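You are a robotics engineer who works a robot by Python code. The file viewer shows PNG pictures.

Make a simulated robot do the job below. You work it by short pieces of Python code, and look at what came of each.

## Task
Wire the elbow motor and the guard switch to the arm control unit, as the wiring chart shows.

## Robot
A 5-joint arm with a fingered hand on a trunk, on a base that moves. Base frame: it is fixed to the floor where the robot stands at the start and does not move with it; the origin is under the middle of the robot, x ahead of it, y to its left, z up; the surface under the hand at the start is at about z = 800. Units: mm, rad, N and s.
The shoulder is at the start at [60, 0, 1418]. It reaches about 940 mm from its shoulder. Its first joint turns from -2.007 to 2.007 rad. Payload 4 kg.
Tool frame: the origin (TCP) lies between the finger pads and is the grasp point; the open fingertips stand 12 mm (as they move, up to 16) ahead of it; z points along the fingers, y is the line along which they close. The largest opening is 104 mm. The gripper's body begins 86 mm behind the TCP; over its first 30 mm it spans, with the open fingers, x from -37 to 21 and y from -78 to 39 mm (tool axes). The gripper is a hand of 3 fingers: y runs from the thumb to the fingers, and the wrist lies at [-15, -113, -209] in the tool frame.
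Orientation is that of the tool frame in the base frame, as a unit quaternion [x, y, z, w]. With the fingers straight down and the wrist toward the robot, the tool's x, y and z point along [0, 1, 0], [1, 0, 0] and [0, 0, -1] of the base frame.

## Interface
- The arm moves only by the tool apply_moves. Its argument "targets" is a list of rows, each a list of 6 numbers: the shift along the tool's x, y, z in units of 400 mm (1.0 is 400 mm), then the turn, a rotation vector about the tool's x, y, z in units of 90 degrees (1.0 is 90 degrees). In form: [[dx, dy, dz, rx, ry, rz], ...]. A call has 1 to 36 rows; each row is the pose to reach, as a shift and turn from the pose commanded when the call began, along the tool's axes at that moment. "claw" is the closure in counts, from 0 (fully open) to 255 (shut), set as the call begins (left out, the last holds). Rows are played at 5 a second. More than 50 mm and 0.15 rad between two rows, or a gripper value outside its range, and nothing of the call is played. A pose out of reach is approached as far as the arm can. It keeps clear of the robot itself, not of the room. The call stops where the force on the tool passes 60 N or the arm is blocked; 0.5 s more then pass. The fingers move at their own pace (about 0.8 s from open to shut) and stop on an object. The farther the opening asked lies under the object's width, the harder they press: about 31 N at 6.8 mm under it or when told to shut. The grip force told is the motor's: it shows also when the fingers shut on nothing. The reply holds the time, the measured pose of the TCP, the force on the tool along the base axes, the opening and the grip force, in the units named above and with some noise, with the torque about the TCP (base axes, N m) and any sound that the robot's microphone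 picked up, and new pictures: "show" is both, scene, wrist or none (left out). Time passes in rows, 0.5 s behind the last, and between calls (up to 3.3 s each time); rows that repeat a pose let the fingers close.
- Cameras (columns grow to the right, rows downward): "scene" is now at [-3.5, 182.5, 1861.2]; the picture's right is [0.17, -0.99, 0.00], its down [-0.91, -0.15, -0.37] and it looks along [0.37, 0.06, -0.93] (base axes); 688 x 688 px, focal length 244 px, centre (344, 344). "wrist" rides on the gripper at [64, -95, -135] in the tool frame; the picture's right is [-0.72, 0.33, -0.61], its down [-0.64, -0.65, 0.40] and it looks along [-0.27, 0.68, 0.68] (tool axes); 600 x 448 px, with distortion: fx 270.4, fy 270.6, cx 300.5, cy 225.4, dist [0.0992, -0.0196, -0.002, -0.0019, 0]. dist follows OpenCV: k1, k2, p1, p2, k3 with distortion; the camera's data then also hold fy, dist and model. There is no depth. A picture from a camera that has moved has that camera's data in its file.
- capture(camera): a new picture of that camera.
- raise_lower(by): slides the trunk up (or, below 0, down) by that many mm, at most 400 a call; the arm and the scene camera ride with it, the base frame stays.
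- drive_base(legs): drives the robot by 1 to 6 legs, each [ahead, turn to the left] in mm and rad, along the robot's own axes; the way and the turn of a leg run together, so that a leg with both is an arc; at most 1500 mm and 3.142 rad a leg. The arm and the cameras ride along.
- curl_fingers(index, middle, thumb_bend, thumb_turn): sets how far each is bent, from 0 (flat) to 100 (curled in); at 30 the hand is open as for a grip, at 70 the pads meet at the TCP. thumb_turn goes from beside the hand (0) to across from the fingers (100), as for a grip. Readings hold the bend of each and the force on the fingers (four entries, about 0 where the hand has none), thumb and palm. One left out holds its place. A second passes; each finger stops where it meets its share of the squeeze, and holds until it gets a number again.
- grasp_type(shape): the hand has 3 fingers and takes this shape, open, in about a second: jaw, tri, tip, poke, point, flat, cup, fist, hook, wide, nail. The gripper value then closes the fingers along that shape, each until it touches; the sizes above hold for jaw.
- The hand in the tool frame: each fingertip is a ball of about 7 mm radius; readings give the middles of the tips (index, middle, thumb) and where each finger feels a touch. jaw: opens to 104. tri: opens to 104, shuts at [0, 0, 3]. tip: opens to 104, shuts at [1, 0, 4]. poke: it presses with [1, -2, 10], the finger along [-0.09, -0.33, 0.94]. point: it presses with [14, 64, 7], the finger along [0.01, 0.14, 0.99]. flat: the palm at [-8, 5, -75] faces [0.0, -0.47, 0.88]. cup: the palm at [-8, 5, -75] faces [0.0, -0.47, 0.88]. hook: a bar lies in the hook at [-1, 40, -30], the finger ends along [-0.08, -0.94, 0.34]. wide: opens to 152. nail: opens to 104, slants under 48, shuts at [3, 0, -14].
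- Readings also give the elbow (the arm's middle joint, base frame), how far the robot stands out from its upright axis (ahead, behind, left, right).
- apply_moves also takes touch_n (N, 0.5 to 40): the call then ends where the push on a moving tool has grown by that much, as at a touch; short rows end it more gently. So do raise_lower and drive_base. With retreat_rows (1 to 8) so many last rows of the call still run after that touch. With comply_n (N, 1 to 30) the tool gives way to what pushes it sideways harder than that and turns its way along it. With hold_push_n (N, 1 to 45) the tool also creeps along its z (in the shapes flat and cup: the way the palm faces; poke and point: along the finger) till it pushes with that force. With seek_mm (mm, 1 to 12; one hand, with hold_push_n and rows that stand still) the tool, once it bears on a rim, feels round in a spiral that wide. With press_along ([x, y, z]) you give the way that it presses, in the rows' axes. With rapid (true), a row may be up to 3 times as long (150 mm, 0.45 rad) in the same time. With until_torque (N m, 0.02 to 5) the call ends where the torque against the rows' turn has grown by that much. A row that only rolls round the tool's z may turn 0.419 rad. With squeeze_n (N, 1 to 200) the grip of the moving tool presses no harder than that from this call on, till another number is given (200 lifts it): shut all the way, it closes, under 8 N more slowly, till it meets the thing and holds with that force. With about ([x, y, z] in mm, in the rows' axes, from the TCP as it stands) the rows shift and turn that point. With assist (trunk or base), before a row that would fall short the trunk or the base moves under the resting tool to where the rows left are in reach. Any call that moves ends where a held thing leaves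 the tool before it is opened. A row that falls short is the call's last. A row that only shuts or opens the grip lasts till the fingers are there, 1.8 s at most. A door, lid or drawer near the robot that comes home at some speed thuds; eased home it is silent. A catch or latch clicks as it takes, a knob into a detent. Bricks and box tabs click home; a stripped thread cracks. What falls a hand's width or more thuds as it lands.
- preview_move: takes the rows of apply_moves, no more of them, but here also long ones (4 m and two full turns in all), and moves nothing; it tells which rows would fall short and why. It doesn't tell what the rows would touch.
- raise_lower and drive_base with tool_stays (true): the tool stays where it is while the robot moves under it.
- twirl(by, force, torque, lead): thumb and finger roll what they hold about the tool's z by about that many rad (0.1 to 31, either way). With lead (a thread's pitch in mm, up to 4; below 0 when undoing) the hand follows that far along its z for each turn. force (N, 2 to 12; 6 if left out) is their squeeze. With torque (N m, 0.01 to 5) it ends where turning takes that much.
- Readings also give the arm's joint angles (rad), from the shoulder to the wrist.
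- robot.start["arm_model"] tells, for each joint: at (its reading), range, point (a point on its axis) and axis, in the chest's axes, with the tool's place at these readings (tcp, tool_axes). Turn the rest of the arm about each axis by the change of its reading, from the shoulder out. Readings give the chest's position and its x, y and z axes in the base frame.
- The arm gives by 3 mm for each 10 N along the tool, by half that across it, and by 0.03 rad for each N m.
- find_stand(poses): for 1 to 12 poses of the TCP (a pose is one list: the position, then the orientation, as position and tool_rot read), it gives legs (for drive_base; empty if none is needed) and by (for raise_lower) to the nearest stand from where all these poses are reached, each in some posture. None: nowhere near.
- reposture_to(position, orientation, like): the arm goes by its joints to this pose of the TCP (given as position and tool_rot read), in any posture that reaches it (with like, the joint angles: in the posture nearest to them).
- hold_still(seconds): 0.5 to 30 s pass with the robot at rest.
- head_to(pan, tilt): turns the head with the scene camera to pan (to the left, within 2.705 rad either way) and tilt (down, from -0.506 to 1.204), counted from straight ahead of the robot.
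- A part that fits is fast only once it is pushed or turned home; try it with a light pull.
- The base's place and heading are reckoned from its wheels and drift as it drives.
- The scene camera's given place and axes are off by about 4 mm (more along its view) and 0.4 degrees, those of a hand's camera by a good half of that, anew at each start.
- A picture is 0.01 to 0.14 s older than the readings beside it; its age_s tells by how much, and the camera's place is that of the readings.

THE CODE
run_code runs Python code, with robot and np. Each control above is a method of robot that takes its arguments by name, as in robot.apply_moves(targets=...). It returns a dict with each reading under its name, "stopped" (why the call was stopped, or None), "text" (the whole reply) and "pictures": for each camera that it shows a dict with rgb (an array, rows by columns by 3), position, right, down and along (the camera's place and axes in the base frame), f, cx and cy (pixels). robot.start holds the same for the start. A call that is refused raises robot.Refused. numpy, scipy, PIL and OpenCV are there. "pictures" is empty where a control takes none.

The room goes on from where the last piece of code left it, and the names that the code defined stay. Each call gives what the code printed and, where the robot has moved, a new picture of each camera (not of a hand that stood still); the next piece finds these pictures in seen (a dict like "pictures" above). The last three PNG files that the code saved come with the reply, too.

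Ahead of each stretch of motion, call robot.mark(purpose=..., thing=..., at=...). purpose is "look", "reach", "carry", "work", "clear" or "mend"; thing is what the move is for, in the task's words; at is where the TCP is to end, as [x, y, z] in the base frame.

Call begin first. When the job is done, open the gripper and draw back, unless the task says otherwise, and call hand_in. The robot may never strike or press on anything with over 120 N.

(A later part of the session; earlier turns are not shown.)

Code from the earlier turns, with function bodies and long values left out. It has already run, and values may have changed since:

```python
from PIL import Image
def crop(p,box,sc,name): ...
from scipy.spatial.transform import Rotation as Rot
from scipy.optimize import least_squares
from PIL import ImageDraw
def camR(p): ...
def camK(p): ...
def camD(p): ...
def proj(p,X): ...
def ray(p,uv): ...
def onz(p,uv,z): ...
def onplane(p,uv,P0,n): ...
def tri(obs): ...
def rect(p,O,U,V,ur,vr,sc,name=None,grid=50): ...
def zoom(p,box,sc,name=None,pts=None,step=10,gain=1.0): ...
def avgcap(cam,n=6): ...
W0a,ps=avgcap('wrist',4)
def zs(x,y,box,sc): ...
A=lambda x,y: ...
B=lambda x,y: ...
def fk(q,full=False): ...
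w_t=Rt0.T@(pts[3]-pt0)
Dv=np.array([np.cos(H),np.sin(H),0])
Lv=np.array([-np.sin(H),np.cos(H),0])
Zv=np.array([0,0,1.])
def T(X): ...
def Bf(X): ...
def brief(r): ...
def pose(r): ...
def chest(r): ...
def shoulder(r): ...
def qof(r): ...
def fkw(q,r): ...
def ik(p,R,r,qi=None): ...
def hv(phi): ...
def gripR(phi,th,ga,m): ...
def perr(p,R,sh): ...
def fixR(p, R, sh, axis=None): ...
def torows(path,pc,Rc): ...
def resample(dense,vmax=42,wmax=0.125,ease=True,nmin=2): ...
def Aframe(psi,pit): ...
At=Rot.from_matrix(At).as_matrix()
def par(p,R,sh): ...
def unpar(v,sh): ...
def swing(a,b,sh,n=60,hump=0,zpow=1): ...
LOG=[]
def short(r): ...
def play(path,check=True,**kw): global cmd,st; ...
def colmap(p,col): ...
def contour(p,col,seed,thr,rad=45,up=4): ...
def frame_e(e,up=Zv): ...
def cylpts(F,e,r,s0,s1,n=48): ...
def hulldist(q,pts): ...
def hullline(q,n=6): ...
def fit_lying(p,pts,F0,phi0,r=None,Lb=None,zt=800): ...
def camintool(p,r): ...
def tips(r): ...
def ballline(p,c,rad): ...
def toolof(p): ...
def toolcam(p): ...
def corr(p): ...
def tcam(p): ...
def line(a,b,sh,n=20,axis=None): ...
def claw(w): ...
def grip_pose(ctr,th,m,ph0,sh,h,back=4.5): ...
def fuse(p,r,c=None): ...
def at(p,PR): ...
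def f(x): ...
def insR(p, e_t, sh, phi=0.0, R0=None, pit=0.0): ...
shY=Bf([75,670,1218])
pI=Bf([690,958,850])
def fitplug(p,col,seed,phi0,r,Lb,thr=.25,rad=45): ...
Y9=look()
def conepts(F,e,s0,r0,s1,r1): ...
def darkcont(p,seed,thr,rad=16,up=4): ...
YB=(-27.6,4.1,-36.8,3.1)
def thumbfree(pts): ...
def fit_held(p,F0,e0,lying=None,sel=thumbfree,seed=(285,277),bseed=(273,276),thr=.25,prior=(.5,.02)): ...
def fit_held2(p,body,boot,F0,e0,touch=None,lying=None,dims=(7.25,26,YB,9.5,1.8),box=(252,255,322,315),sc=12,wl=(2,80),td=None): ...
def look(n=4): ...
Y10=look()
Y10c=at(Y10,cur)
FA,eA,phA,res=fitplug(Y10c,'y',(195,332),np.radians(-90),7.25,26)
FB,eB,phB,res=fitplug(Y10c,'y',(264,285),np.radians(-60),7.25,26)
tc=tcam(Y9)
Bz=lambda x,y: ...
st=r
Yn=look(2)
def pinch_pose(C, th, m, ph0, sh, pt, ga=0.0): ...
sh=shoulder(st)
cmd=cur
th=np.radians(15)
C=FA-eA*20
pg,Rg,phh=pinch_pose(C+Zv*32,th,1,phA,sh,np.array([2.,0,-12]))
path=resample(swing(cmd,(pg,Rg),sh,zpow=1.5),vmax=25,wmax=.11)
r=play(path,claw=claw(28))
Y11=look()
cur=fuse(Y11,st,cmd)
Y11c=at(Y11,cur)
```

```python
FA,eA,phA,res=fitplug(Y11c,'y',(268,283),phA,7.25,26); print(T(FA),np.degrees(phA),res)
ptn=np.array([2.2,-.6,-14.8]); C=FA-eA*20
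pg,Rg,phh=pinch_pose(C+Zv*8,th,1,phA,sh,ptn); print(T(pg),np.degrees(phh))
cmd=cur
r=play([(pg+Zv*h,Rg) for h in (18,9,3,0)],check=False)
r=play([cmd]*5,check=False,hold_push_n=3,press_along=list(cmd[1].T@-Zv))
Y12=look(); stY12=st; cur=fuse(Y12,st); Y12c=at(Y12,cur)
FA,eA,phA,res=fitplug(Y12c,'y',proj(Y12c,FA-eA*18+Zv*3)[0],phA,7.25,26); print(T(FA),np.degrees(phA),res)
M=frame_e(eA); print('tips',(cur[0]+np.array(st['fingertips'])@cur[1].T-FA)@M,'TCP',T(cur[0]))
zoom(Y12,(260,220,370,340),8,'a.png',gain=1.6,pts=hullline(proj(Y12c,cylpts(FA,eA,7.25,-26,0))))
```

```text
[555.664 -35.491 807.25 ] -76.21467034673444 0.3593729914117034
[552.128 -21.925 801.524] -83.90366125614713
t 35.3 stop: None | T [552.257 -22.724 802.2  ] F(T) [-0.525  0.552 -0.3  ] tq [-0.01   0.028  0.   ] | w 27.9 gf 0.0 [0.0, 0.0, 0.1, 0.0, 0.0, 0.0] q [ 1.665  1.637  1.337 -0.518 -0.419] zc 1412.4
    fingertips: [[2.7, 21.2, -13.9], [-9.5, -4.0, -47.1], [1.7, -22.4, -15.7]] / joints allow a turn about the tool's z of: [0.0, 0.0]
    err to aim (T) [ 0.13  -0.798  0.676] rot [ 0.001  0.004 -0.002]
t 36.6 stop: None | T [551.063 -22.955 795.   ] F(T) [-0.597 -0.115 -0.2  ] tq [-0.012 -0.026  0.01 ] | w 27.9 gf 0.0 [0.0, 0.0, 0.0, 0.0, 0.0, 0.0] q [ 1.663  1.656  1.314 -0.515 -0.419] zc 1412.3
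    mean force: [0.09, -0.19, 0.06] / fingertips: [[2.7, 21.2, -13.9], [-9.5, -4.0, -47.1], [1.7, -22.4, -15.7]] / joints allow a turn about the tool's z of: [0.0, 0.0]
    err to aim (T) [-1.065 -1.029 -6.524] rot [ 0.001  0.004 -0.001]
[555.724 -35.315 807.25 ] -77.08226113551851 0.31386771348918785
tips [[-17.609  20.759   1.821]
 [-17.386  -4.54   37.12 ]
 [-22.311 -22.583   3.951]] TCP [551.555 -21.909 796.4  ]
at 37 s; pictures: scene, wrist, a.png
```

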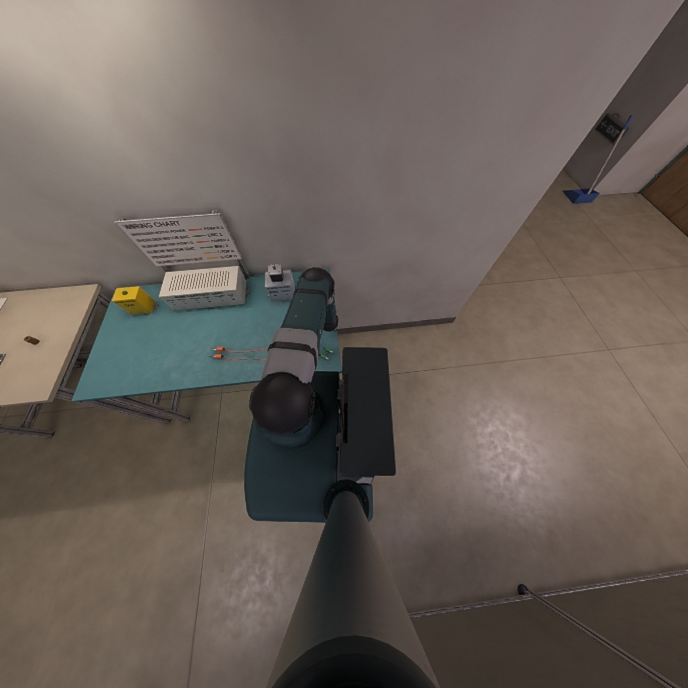

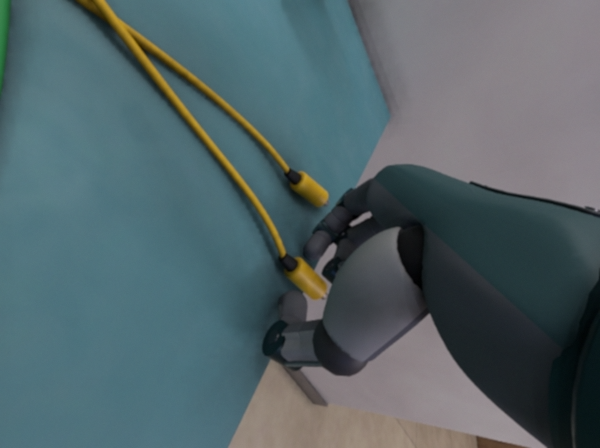

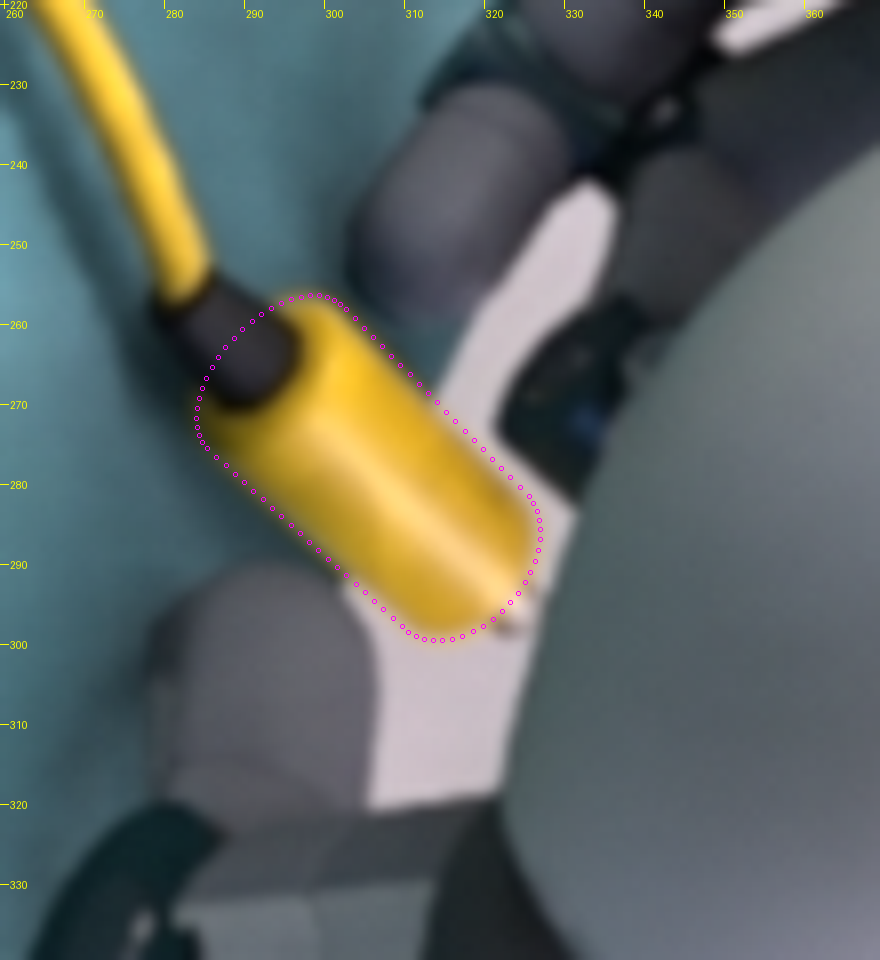

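```python
def still(n,**kw):
    global st
    r=robot.apply_moves(targets=[[0]*6]*n,**kw); st=r; LOG.append(r); short(r); return r
dn=list(cur[1].T@-Zv)
r=still(4,hold_push_n=3,press_along=dn)
Y13=look(); stY13=st; cur=fuse(Y13,st); Y13c=at(Y13,cur)
FA,eA,phA,res=fitplug(Y13c,'y',proj(Y13c,FA-eA*18+Zv*3)[0],phA,7.25,26); print(T(FA),np.degrees(phA),res)
M=frame_e(eA); print('tips',(cur[0]+np.array(st['fingertips'])@cur[1].T-FA)@M,'TCP',T(cur[0]))
```

```text
t 37.6 stop: None | T [552.107 -22.033 794.4  ] F(T) [ 0.346 -1.792  3.3  ] tq [ 0.059 -0.074 -0.05 ] | w 28.1 gf 0.0 [4.3, 0.0, 0.1, 0.0, 0.0, 0.0] q [ 1.663  1.665  1.304 -0.515 -0.417] zc 1411.3
    mean force: [0.02, -0.15, 1.36] / fingertips: [[2.5, 19.9, -13.6], [-9.5, -4.0, -47.1], [1.7, -22.4, -15.7]] / touch: [[5.8, 15.9, -7.5], -, -] / joints allow a turn about the tool's z of: [0.0, 0.0]
[554.73  -33.776 807.25 ] -76.5271639878347 0.3074661158622689
tips [[-16.416  20.566  -0.684]
 [-16.589  -3.509  34.782]
 [-21.702 -21.403   1.561]] TCP [551.727 -20.98  794.073]
at 38 s; pictures: scene, wrist
```

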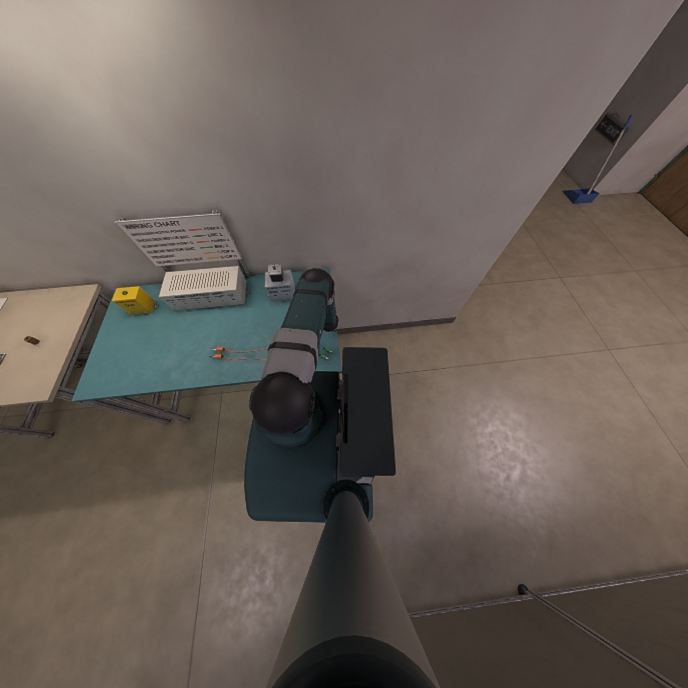

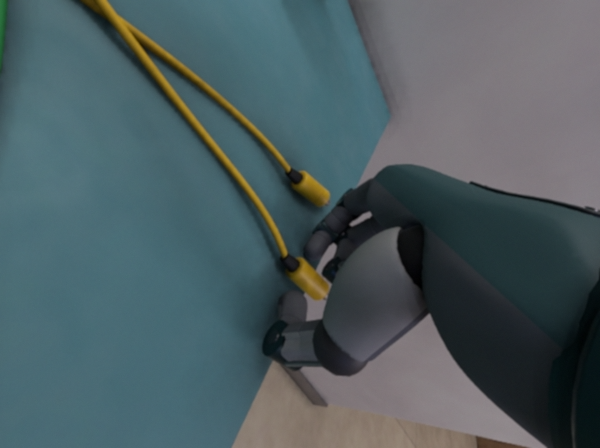

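```python
r=still(6,claw=255,squeeze_n=8,hold_push_n=3,press_along=dn)
Y14=look(); stY14=st; cur=fuse(Y14,st); Y14c=at(Y14,cur)
zoom(Y14,(260,220,370,340),8,'a.png',gain=1.6,pts=hullline(proj(Y14c,cylpts(FA,eA,7.25,-26,0))))
```

```text
t 40.4 stop: None | T [550.717 -21.163 795.8  ] F(T) [-0.933  1.36   3.2  ] tq [ 0.03  -0.053  0.03 ] | w 7.3 gf 8.0 [12.5, 0.0, 0.0, 0.0, 9.7, 0.1] q [ 1.663  1.658  1.312 -0.517 -0.417] zc 1411.1
    mean force: [-1.23, 0.01, 3.32] / fingertips: [[3.6, 7.6, -12.5], [-9.2, -2.7, -57.8], [2.9, -16.3, -14.8]] / touch: [[3.1, 3.9, -10.6], -, [3.1, -9.8, -14.2]] / joints allow a turn about the tool's z of: [0.0, 0.0]
at 40 s; pictures: scene, wrist, a.png
```

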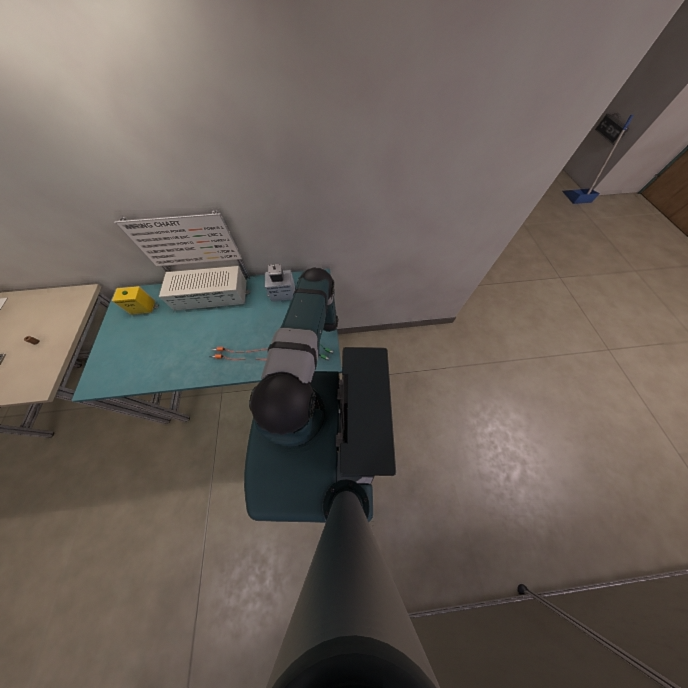

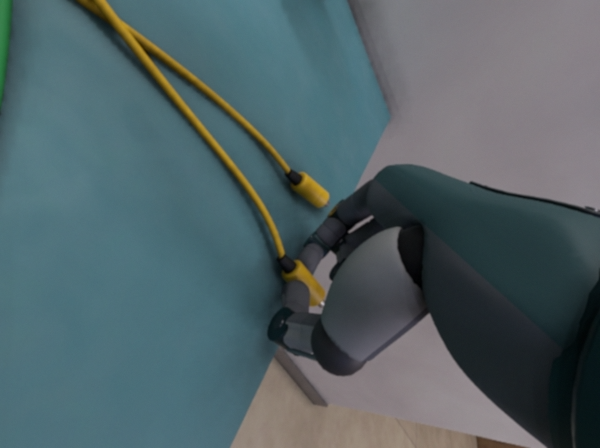

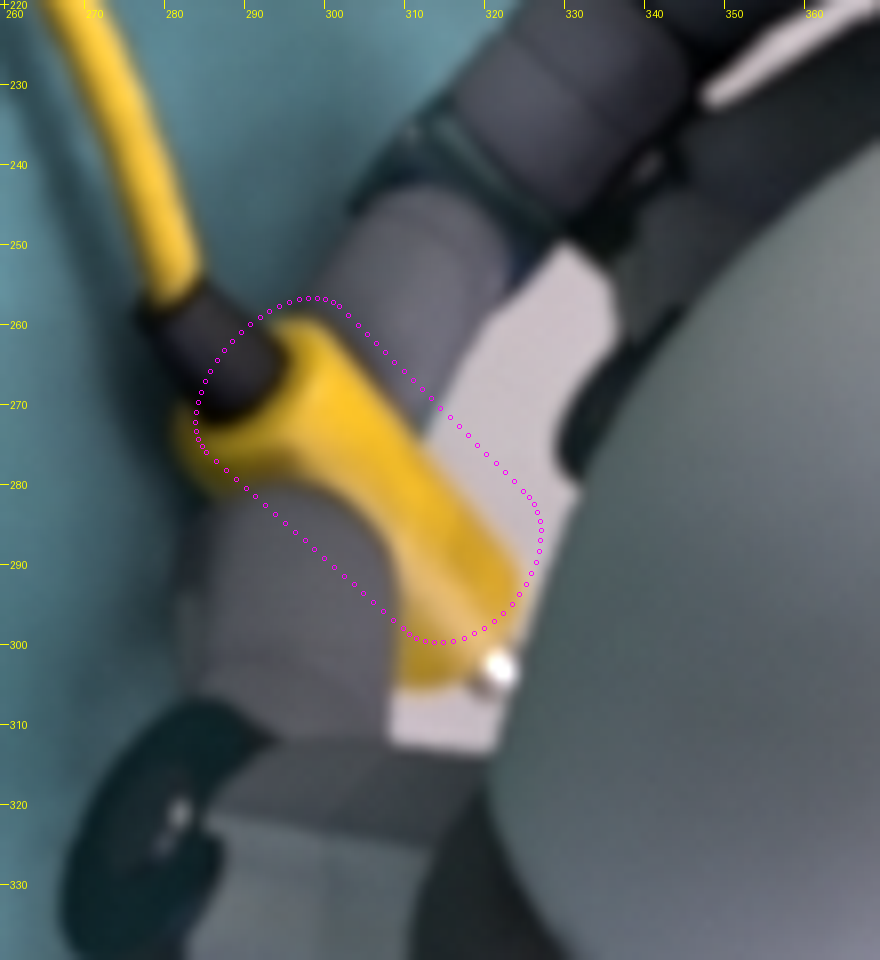

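```python
P14,R14=cur
cmd=(cur[0]-Zv*.7,cur[1])
robot.mark(purpose='carry',thing='yellow lead, first plug',at=list(np.round(Bf([690,958,850]))))
r=play([(cur[0]+Zv*h,fixR(cur[0]+Zv*h,cur[1],sh)) for h in (6,14,22)],check=False)
Y15=look(6); stY15=st
a=zoom(Y14,(270,245,335,315),12,gain=1.6); b=zoom(Y15,(270,245,335,315),12,gain=1.6)
I=Image.new('RGB',(1560,840)); I.paste(a,(0,0)); I.paste(b,(780,0)); I.save('a.png')
```

```text
t 41.5 stop: None | T [551.93  -22.419 817.4  ] F(T) [-0.139  0.375 -0.4  ] tq [0.006 0.013 0.   ] | w 8.3 gf 3.3 [4.1, 0.0, 0.0, 0.0, 4.0, 0.0] q [ 1.665  1.59   1.389 -0.525 -0.419] zc 1411.9
    fingertips: [[3.8, 7.8, -12.9], [-8.9, -3.3, -55.2], [1.9, -18.0, -14.8]] / touch: [[2.5, 1.4, -12.1], -, [3.0, -11.8, -12.6]] / joints allow a turn about the tool's z of: [0.0, 0.0]
    err to aim (T) [ 0.965 -1.822 -0.65 ] rot [-0.     0.001 -0.002]
at 41 s; pictures: scene, wrist, a.png
```

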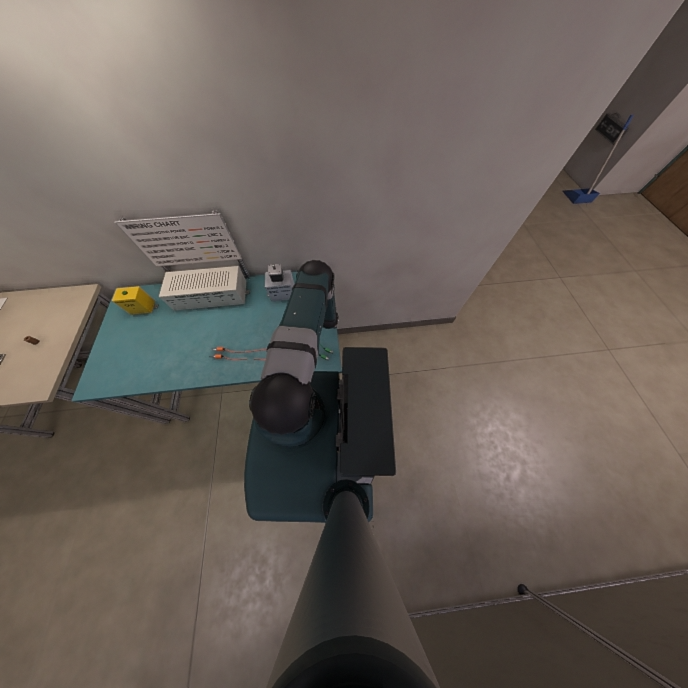

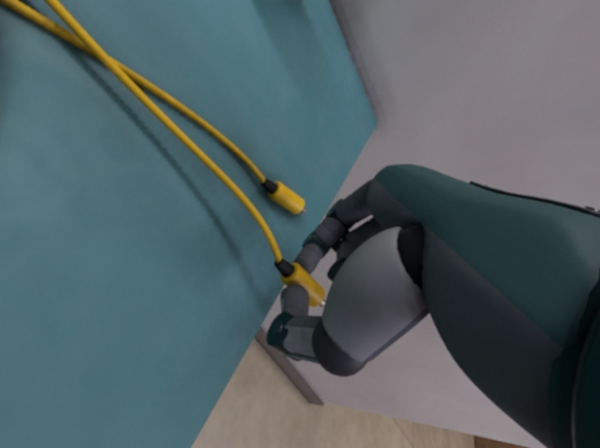

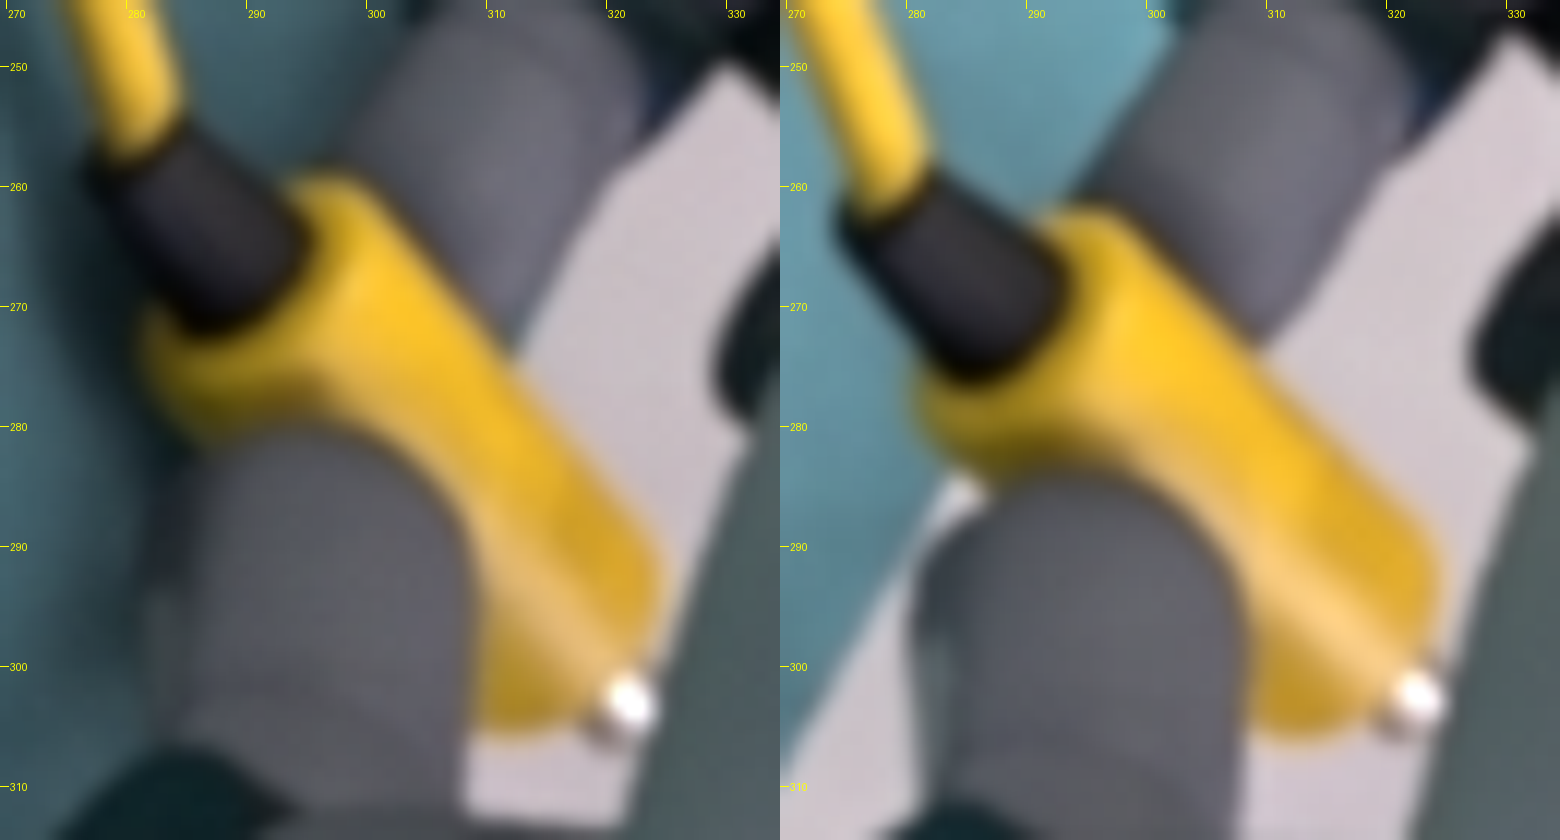

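```python
et=np.array([-np.cos(th),0.03,np.sin(th)]); et/=np.linalg.norm(et); ptn=np.array([3,-5,-14.])
RI=insR(pI,et,shY); vI=par(pI,RI,shY); print(np.degrees(vI[[0,3,4]]),vI[1])
v0=par(*cmd,sh)
vc=np.array([v0[0]+0.15,535,845,vI[3],vI[4]]); car=unpar(vc,sh); print(T(car[0]),T(car[1]@et))
path=resample(swing(cmd,car,sh,zpow=.7),vmax=25,wmax=.11)
r=play(path,claw=255,squeeze_n=12)
Y16=look(6); stY16=st
a=zoom(Y15,(270,245,335,315),12,gain=1.6); b=zoom(Y16,(270,245,335,315),12,gain=1.6)
I=Image.new('RGB',(1560,840)); I.paste(a,(0,0)); I.paste(b,(780,0)); I.save('a.png')
```

```text
[  7.038  75.336 -69.549] 644.5558173126036
[580.249  32.285 845.   ] [ 0.852 -0.524  0.   ]
t 44.1 stop: None | T [579.348  31.521 844.7  ] F(T) [ 0.057 -0.726 -1.   ] tq [-0.032 -0.001 -0.02 ] | w 7.7 gf 5.3 [5.5, 0.0, 0.0, 0.1, 5.4, 0.0] q [ 1.513  1.566  1.098  0.223 -1.22 ] zc 1411.9
    fingertips: [[3.8, 7.8, -12.9], [-9.0, -3.4, -56.9], [2.0, -17.3, -15.6]] / touch: [[3.0, 2.5, -12.3], -, [3.1, -11.2, -12.8]] / joints allow a turn about the tool's z of: [0.0, 0.0]
    err to aim (T) [-0.903 -0.763 -0.3  ] rot [-0.002  0.003  0.005]
at 44 s; pictures: scene, wrist, a.png
```

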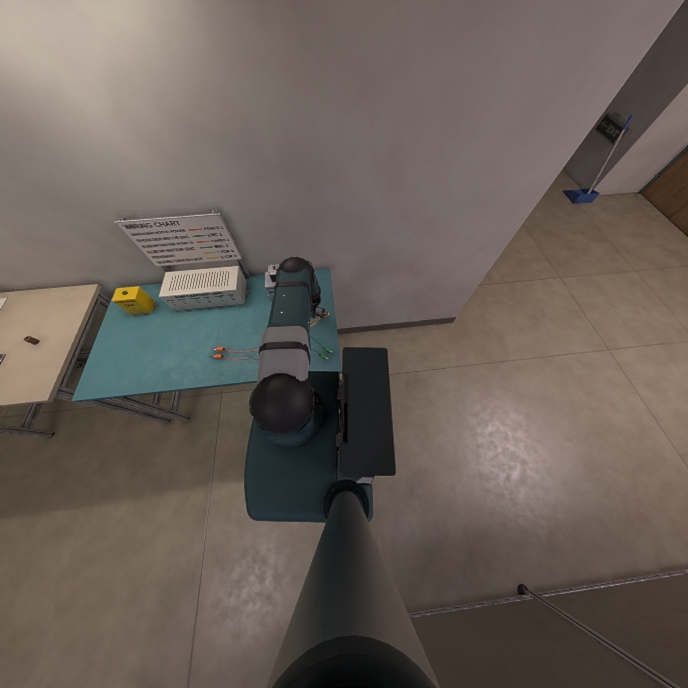

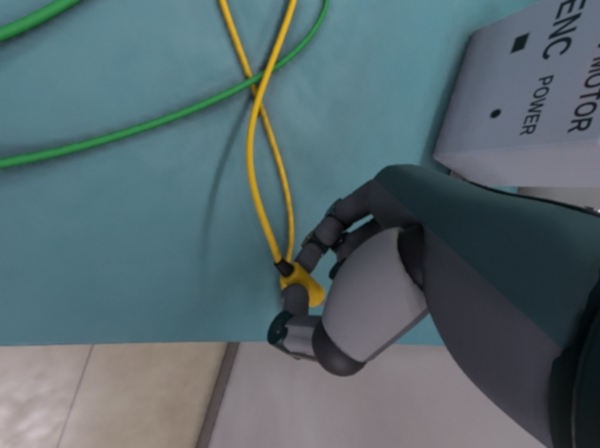

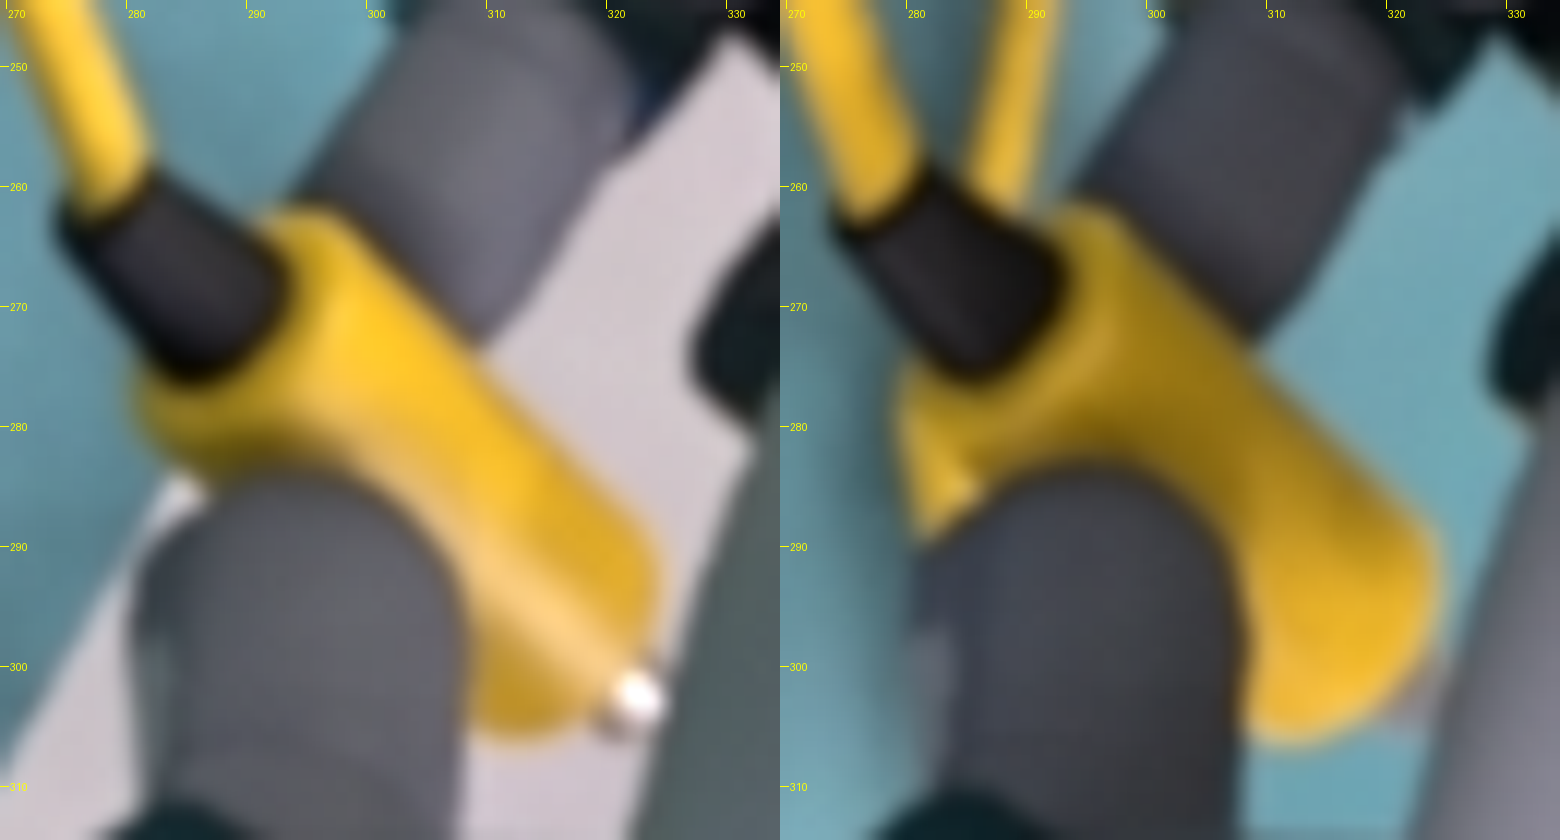

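```python
def basepose(r):
    c,Rc=chest(r); return T(c),np.degrees(np.arctan2(Rc[:,0]@Lv,Rc[:,0]@Dv))
r=robot.raise_lower(by=-180,tool_stays=True); st=r; short(r)
if r['stopped'] is None:
    r=robot.drive_base(legs=[[0,0.15],[260,0],[320,-0.40]]); st=r; short(r); print(basepose(r))
Y17=look(6); stY17=st
a=zoom(Y16,(270,245,335,315),12,gain=1.6); b=zoom(Y17,(270,245,335,315),12,gain=1.6)
I=Image.new('RGB',(1560,840)); I.paste(a,(0,0)); I.paste(b,(780,0)); I.save('a.png')
```

```text
t 46.5 stop: None | T [580.037  30.817 845.8  ] F(T) [ 0.41   0.046 -0.9  ] tq [-0.013  0.006  0.04 ] | w 7.7 gf 5.4 [5.5, 0.0, 0.0, 0.0, 5.5, 0.2] q [ 1.513  1.491  1.178  0.216 -1.22 ] zc 1390.2
    fingertips: [[3.8, 7.8, -12.9], [-9.0, -3.4, -56.9], [2.0, -17.3, -15.6]] / touch: [[2.7, 1.8, -11.4], -, [2.8, -11.2, -13.1]] / out of reach, approached as far as the arm can: row 1
t 51.3 stop: None | T [610.476 467.943 846.   ] F(T) [0.074 1.521 0.6  ] tq [-0.006 -0.013 -0.03 ] | w 8.1 gf 6.2 [6.0, 0.1, 0.0, 0.0, 5.9, 0.1] q [ 1.513  1.494  1.171  0.22  -1.218] zc 1389.5
    fingertips: [[4.0, 7.1, -13.7], [-8.9, -2.5, -58.3], [3.1, -16.9, -14.3]] / touch: [[3.8, 2.1, -12.7], -, [4.0, -11.4, -13.5]]
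(array([  55.494,  616.19 , 1389.5  ]), np.float64(68.71602191636632))
at 51 s; pictures: scene, wrist, a.png
```

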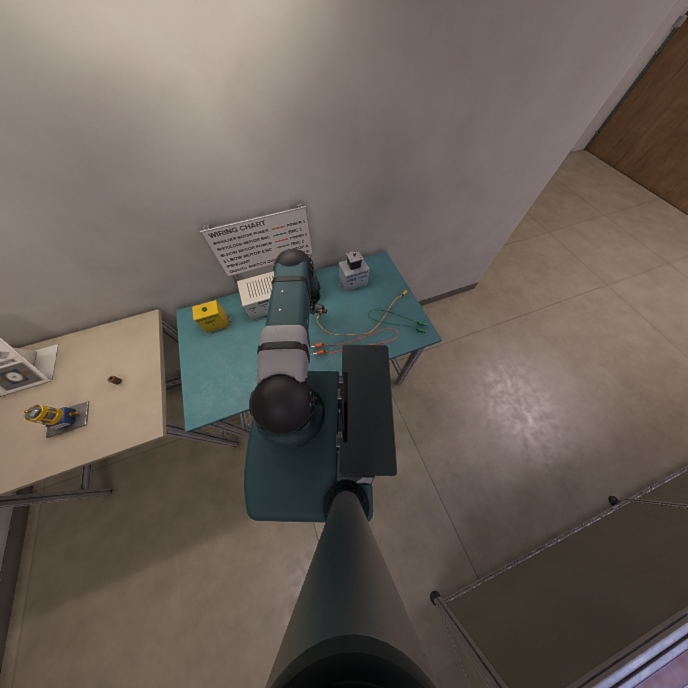

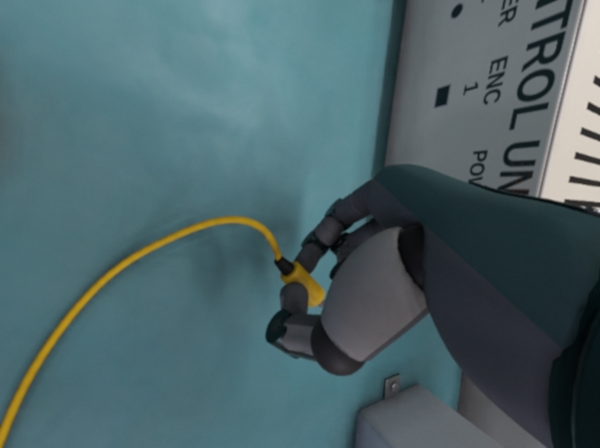

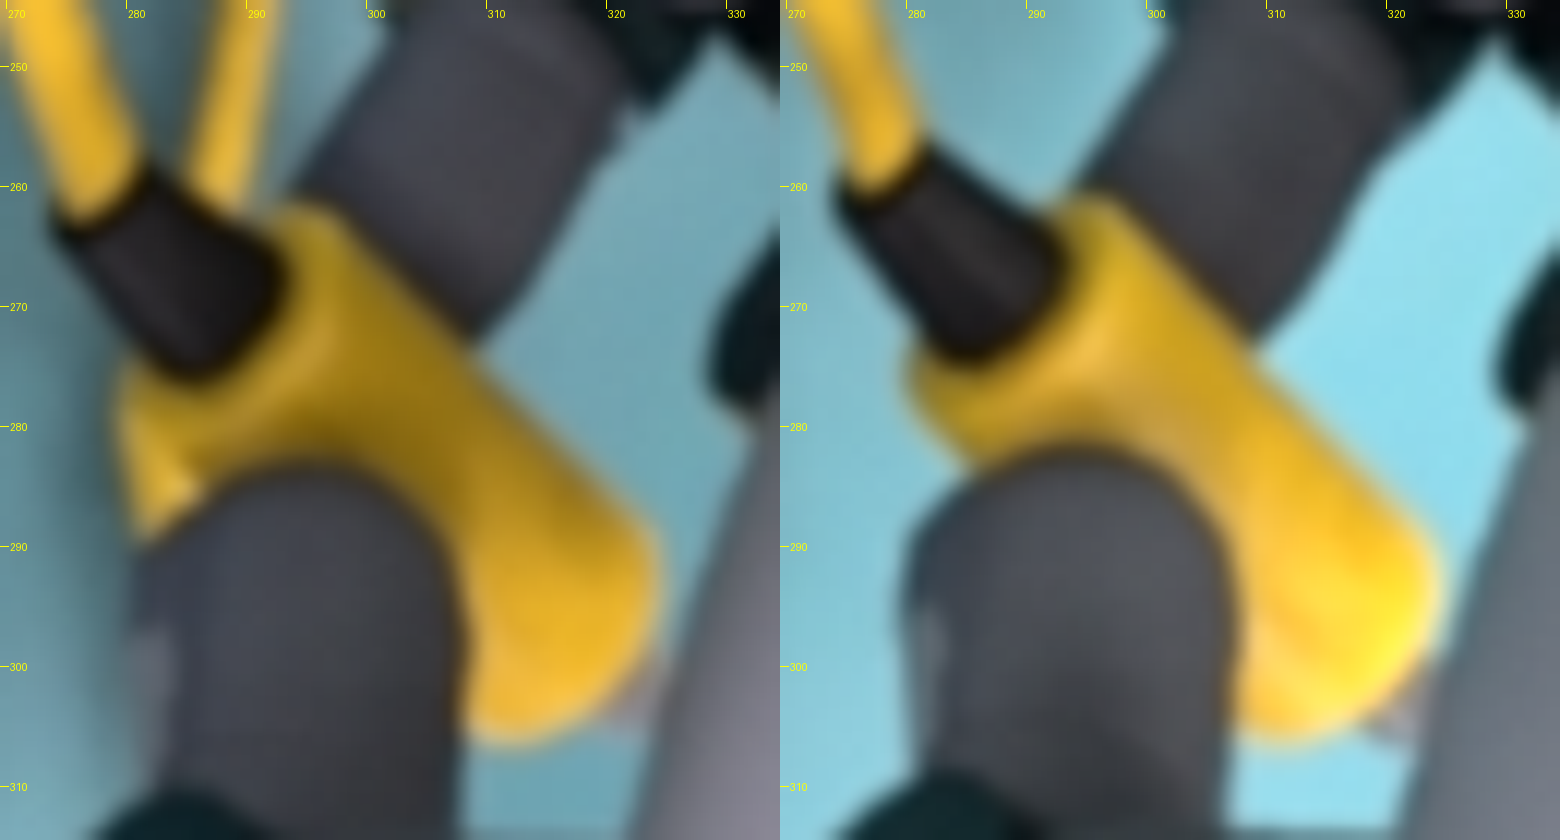

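```python
S2,_=avgcap('scene',6)
rect(S2,Bf([727,0,0]),-Lv,Zv,(-1050,-650),(770,980),2.8,'a.png',50)
rect(S2,[0,0,806],-Lv,Dv,(-1150,100),(250,950),0.95,'b.png',100)
def fit_pinch(p,F0,e0,r_,col='y',dims=(7.25,26),seed=(310,288),thr=.25,w_pitch=None,keep=None):
    # silhouette of the held plug + fingertip contacts
    pc=tcam(p); a=contour(p,col,seed,thr); M0=frame_e(e0,np.array([0,0,-1.])); rr,LL=dims
    tp=np.array(r_['fingertips'])[[0,2]]
    def un(x):
        e=e0+M0[:,1]*x[3]+M0[:,2]*x[4]; e/=np.linalg.norm(e); return F0+M0@x[:3]-e0*20+e*20,e
    thb=proj(pc,tp[1])[0]; a=a[np.linalg.norm(a-thb,axis=1)>18.5]
    a=a[hulldist(proj(pc,conepts(F0,e0,-LL-1.6,4.1,-LL-11,3.1)),a)>2.5]
    if keep is not None: a=a[keep(a)]
    def f(x):
        F_,e_=un(x); d=hulldist(proj(pc,cylpts(F_,e_,rr,-LL,0)),a)/.5
        d=np.sign(d)*np.sqrt(np.log1p(d*d))*.6
        c=tp.mean(0)+[0,.3,1.0]-F_; c=c-e_*(c@e_)
        o=[d,c/.6]
        if w_pitch is not None: o.append([(e_[2]-w_pitch[0])/w_pitch[1]])
        return np.concatenate(o)
    o=least_squares(f,np.zeros(5),x_scale=[1,1,1,.05,.05]); F_,e_=un(o.x)
    print('sd',np.sqrt(np.diag(np.linalg.inv(o.jac.T@o.jac))),'med',np.median(np.abs(o.fun)))
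    return F_,e_,a
def showheld(p,F_,e_,a=None,dims=(7.25,26,YB,9.5,1.8),box=(270,245,335,315),sc=12,gain=1.5):
    pc=tcam(p); rr,LL,BT,pl,pr=dims
    I=zoom(pc,box,sc,pts=np.r_[hullline(proj(pc,cylpts(F_,e_,rr,-LL,0))),hullline(proj(pc,conepts(F_,e_,*BT))),hullline(proj(pc,cylpts(F_,e_,pr,0,pl)))],gain=gain)
    d=ImageDraw.Draw(I)
    if a is not None:
        for u,v in a: x,y=(u-box[0]+.5)*sc,(v-box[1]+.5)*sc; d.ellipse([x-1,y-1,x+1,y+1],fill=(0,255,255))
    return I
F0=ptn+et*19
Y14c=at(Y14,(P14,R14)); Fl,el,_,res=fitplug(Y14c,'y',(312,288),np.radians(-84),7.25,26); print('on table',R14.T@(Fl-P14),R14.T@el,res)
for p_,r_ in [(Y14,stY14),(Y15,stY15),(Y17,stY17)]:
    Ft,et_,a=fit_pinch(p_,F0,et,r_); print(Ft,et_,'tip',Ft+9.5*et_)
showheld(Y17,Ft,et_,a).save('c.png')
```

```text
on table [-15.658  -3.239  -7.412] [-0.966 -0.009  0.258] 0.534843681997387
sd [0.425 0.399 0.432 0.029 0.029] med 0.2042830542244819
[-14.953  -4.341  -8.741] [-0.973 -0.037  0.229] tip [-24.192  -4.697  -6.561]
sd [0.461 0.425 0.467 0.021 0.021] med 0.22855087465245388
[-15.824  -2.692  -6.8  ] [-0.95   0.114  0.291] tip [-24.848  -1.612  -4.035]
sd [0.441 0.414 0.452 0.024 0.022] med 0.3402253260553028
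[-15.362  -3.725  -7.316] [-0.96   0.051  0.276] tip [-24.479  -3.244  -4.689]
at 51 s; pictures: a.png, b.png, c.png
```

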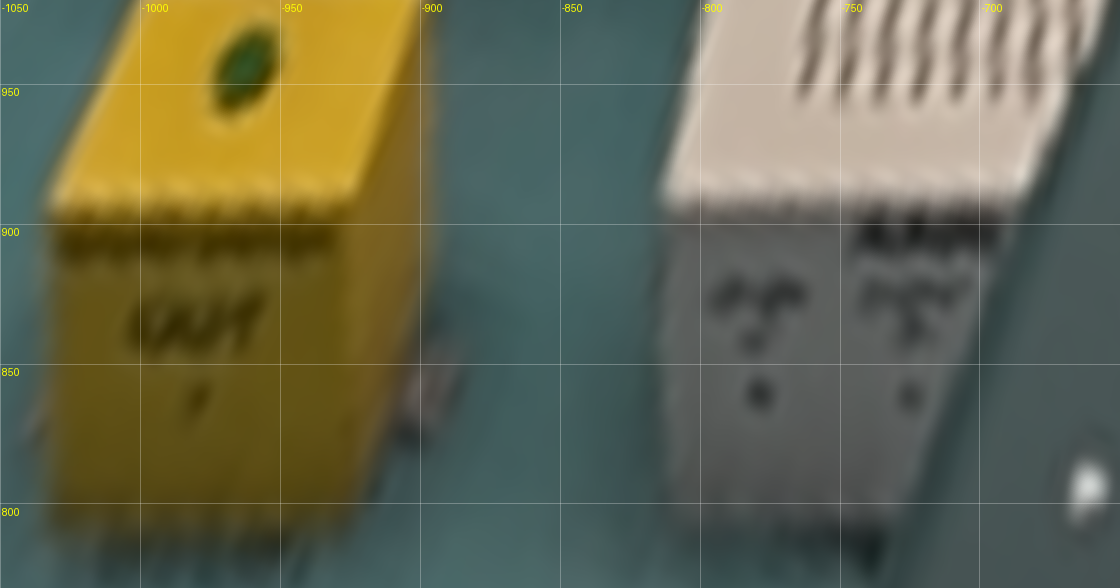

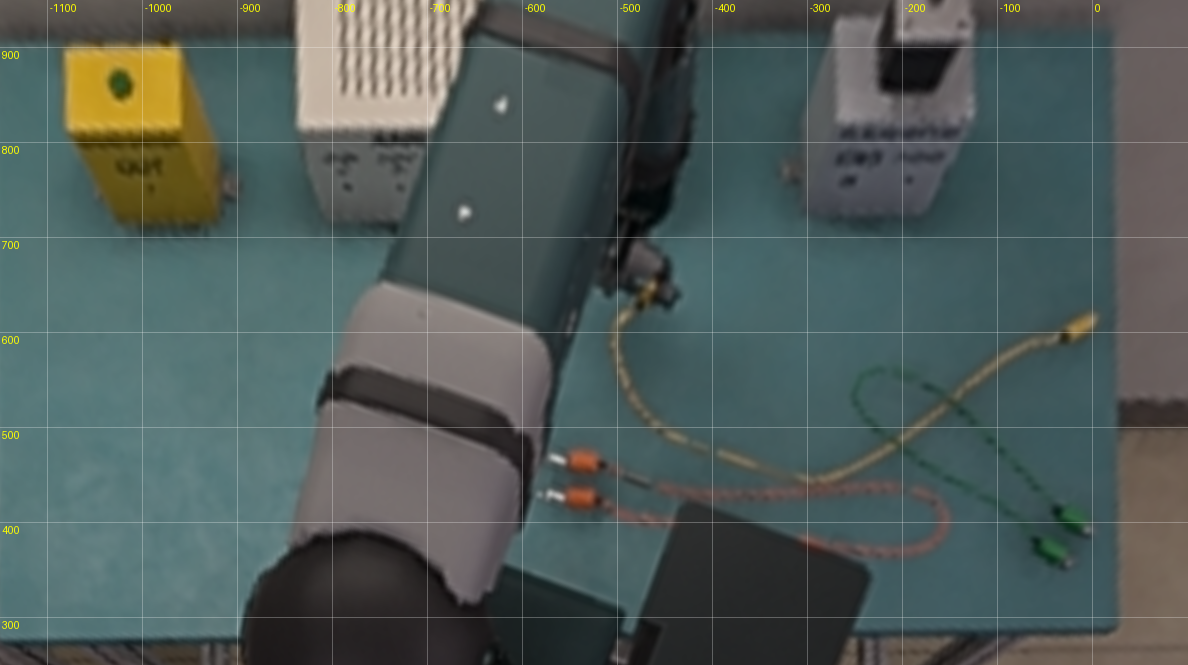

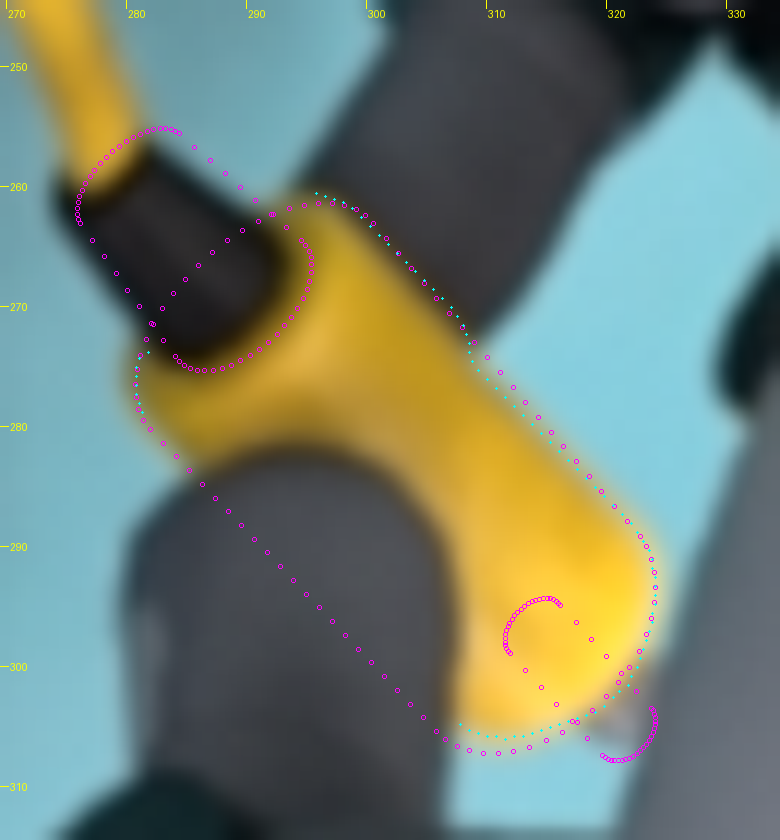

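```python
et=np.array([-0.961,0.06,0.27]); et/=np.linalg.norm(et); Ft=np.array([-15.4,-3.5,-7.4]); tipt=Ft+9.5*et
def ins_pose(tip,sh,e_t=None,tp=None,phi=0.,pit=0.):
    e_t=et if e_t is None else e_t; tp=tipt if tp is None else tp
    p=tip-hv(phi)*28
    for _ in range(4):
        R=insR(p,e_t,sh,phi,pit=pit); p=tip-R@tp
    return p,R
sh=shoulder(st); cur=fuse(Y17,st); cmd=cur; print(T(sh))
hi=ins_pose(Bf([688,975,1070]),sh); print(T(hi[0]),par(*hi,sh),ik(*hi,st))
hi2=ins_pose(Bf([742,975,1070]),sh); print(ik(*hi2,st))
path=resample(swing(cmd,hi,sh,zpow=1.6),vmax=36,wmax=.11); print(len(path),T(np.array([p for p,R in path[::3]])))
print(robot.preview_move(targets=torows(path,*cmd))['text'])
```

```text
[  77.273  672.097 1389.513]
[ 665.909  973.26  1058.058] [   0.157  619.481 1058.058    1.278   -1.158] (array([ 0.687,  1.153,  1.124,  0.572, -1.158]), np.float64(0.004939665685927115), np.float64(0.00029385423868214715))
(array([ 0.723,  1.346,  0.725,  0.783, -1.196]), np.float64(0.004531223490843168), np.float64(0.00029384003084589194))
18 [[ 619.816  483.627  846.812]
 [ 662.166  575.916  867.422]
 [ 687.293  670.726  901.193]
 [ 696.642  765.32   942.828]
 [ 691.698  857.671  989.949]
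 [ 673.968  946.22  1041.148]]
every row is in reach
fingertips at the last pose, as now bent (base frame): [[961.0, 695.0, 1065.0], [966.0, 707.0, 1110.0], [954.0, 676.0, 1078.0]]
at 51 s; pictures: scene, wrist
```

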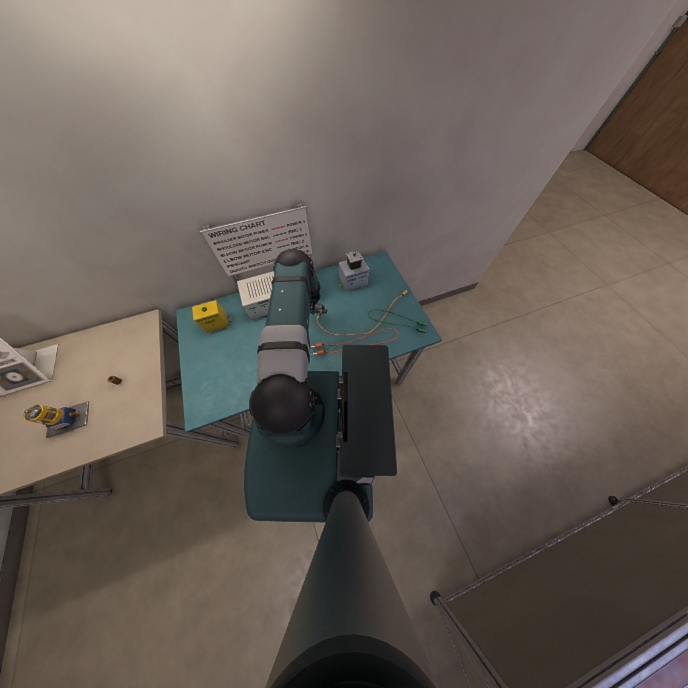

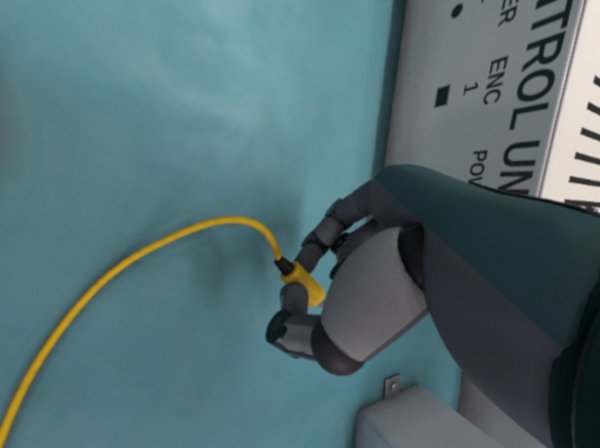

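```python
hi=ins_pose(Bf([688,975,1030]),sh); print(ik(*ins_pose(Bf([742,975,1030]),sh),st))
def straight(a,b,sh,n=50,zpow=1,hump=0,pull=0):
    # TCP on a straight line (seen from above); pitch and roll of the wrist blend evenly
    va,vb=par(*a,sh),par(*b,sh); out=[]
    for t in np.linspace(0,1,n):
        p=a[0]+t*(b[0]-a[0]); p[2]=a[0][2]+(b[0][2]-a[0][2])*t**zpow+hump*np.sin(np.pi*t); p=p-Dv*pull*np.sin(np.pi*t)
        v=va+(vb-va)*t; psi=np.arctan2(*(p-sh)[[1,0]])
        for _ in range(5):
            R=Aframe(psi,v[3])@Rot.from_rotvec([v[4],0,0]).as_matrix()@At.T; W=p+R@w_t-sh; psi=np.arctan2(W[1],W[0])
        out.append((p,R))
    return out
path=resample(straight(cmd,hi,sh,zpow=1.6),vmax=36,wmax=.11); print(len(path),T(np.array([p for p,R in path[::3]])))
r=play(path)
if r['stopped'] is None:
    r=robot.raise_lower(by=-100); st=r; short(r); cmd=(cmd[0]-Zv*100,cmd[1])
G1=look(6); stG1=st; cur=fuse(G1,st); G1c=at(G1,cur); print(T(cur[0]),T(cmd[0]))
zoom(G1c,(170,190,350,370),5.5,'a.png',gain=1.3)
```

```text
(array([ 0.723,  1.449,  0.638,  0.767, -1.196]), np.float64(0.004453772464197994), np.float64(0.00028881761933744577))
17 [[ 612.958  486.255  846.606]
 [ 624.136  589.064  863.161]
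 [ 635.037  689.328  891.621]
 [ 645.655  786.978  928.184]
 [ 655.996  882.087  971.009]
 [ 664.912  964.089 1013.078]]
t 55.1 stop: None | T [ 664.547  974.352 1017.8  ] F(T) [-0.528 -0.303 -0.5  ] tq [-0.002 -0.022 -0.04 ] | w 7.5 gf 5.5 [6.5, 0.0, 0.1, 0.1, 6.5, 0.0] q [ 0.684  1.243  1.07   0.538 -1.154] zc 1389.5
    fingertips: [[4.0, 7.1, -13.7], [-8.9, -2.5, -58.3], [1.5, -16.8, -15.2]] / touch: [[3.4, 2.1, -12.0], -, [2.6, -11.4, -12.8]] / joints allow a turn about the tool's z of: [0.0, 0.0]
    err to aim (T) [-1.362  1.092 -0.258] rot [ 0.003  0.001 -0.003]
t 57.0 stop: None | T [665.814 975.25  918.5  ] F(T) [ 0.349 -0.937 -0.2  ] tq [-0.041 -0.005  0.01 ] | w 7.5 gf 5.3 [6.5, 0.1, 0.1, 0.0, 6.3, 0.0] q [ 0.684  1.244  1.068  0.536 -1.152] zc 1290.8
    fingertips: [[4.0, 7.1, -13.7], [-8.9, -2.5, -58.3], [1.5, -16.8, -15.2]] / touch: [[4.1, 1.8, -11.7], -, [3.3, -10.9, -12.5]]
[665.27  975.433 918.93 ] [665.909 973.26  918.058]
at 57 s; pictures: scene, wrist, a.png
```

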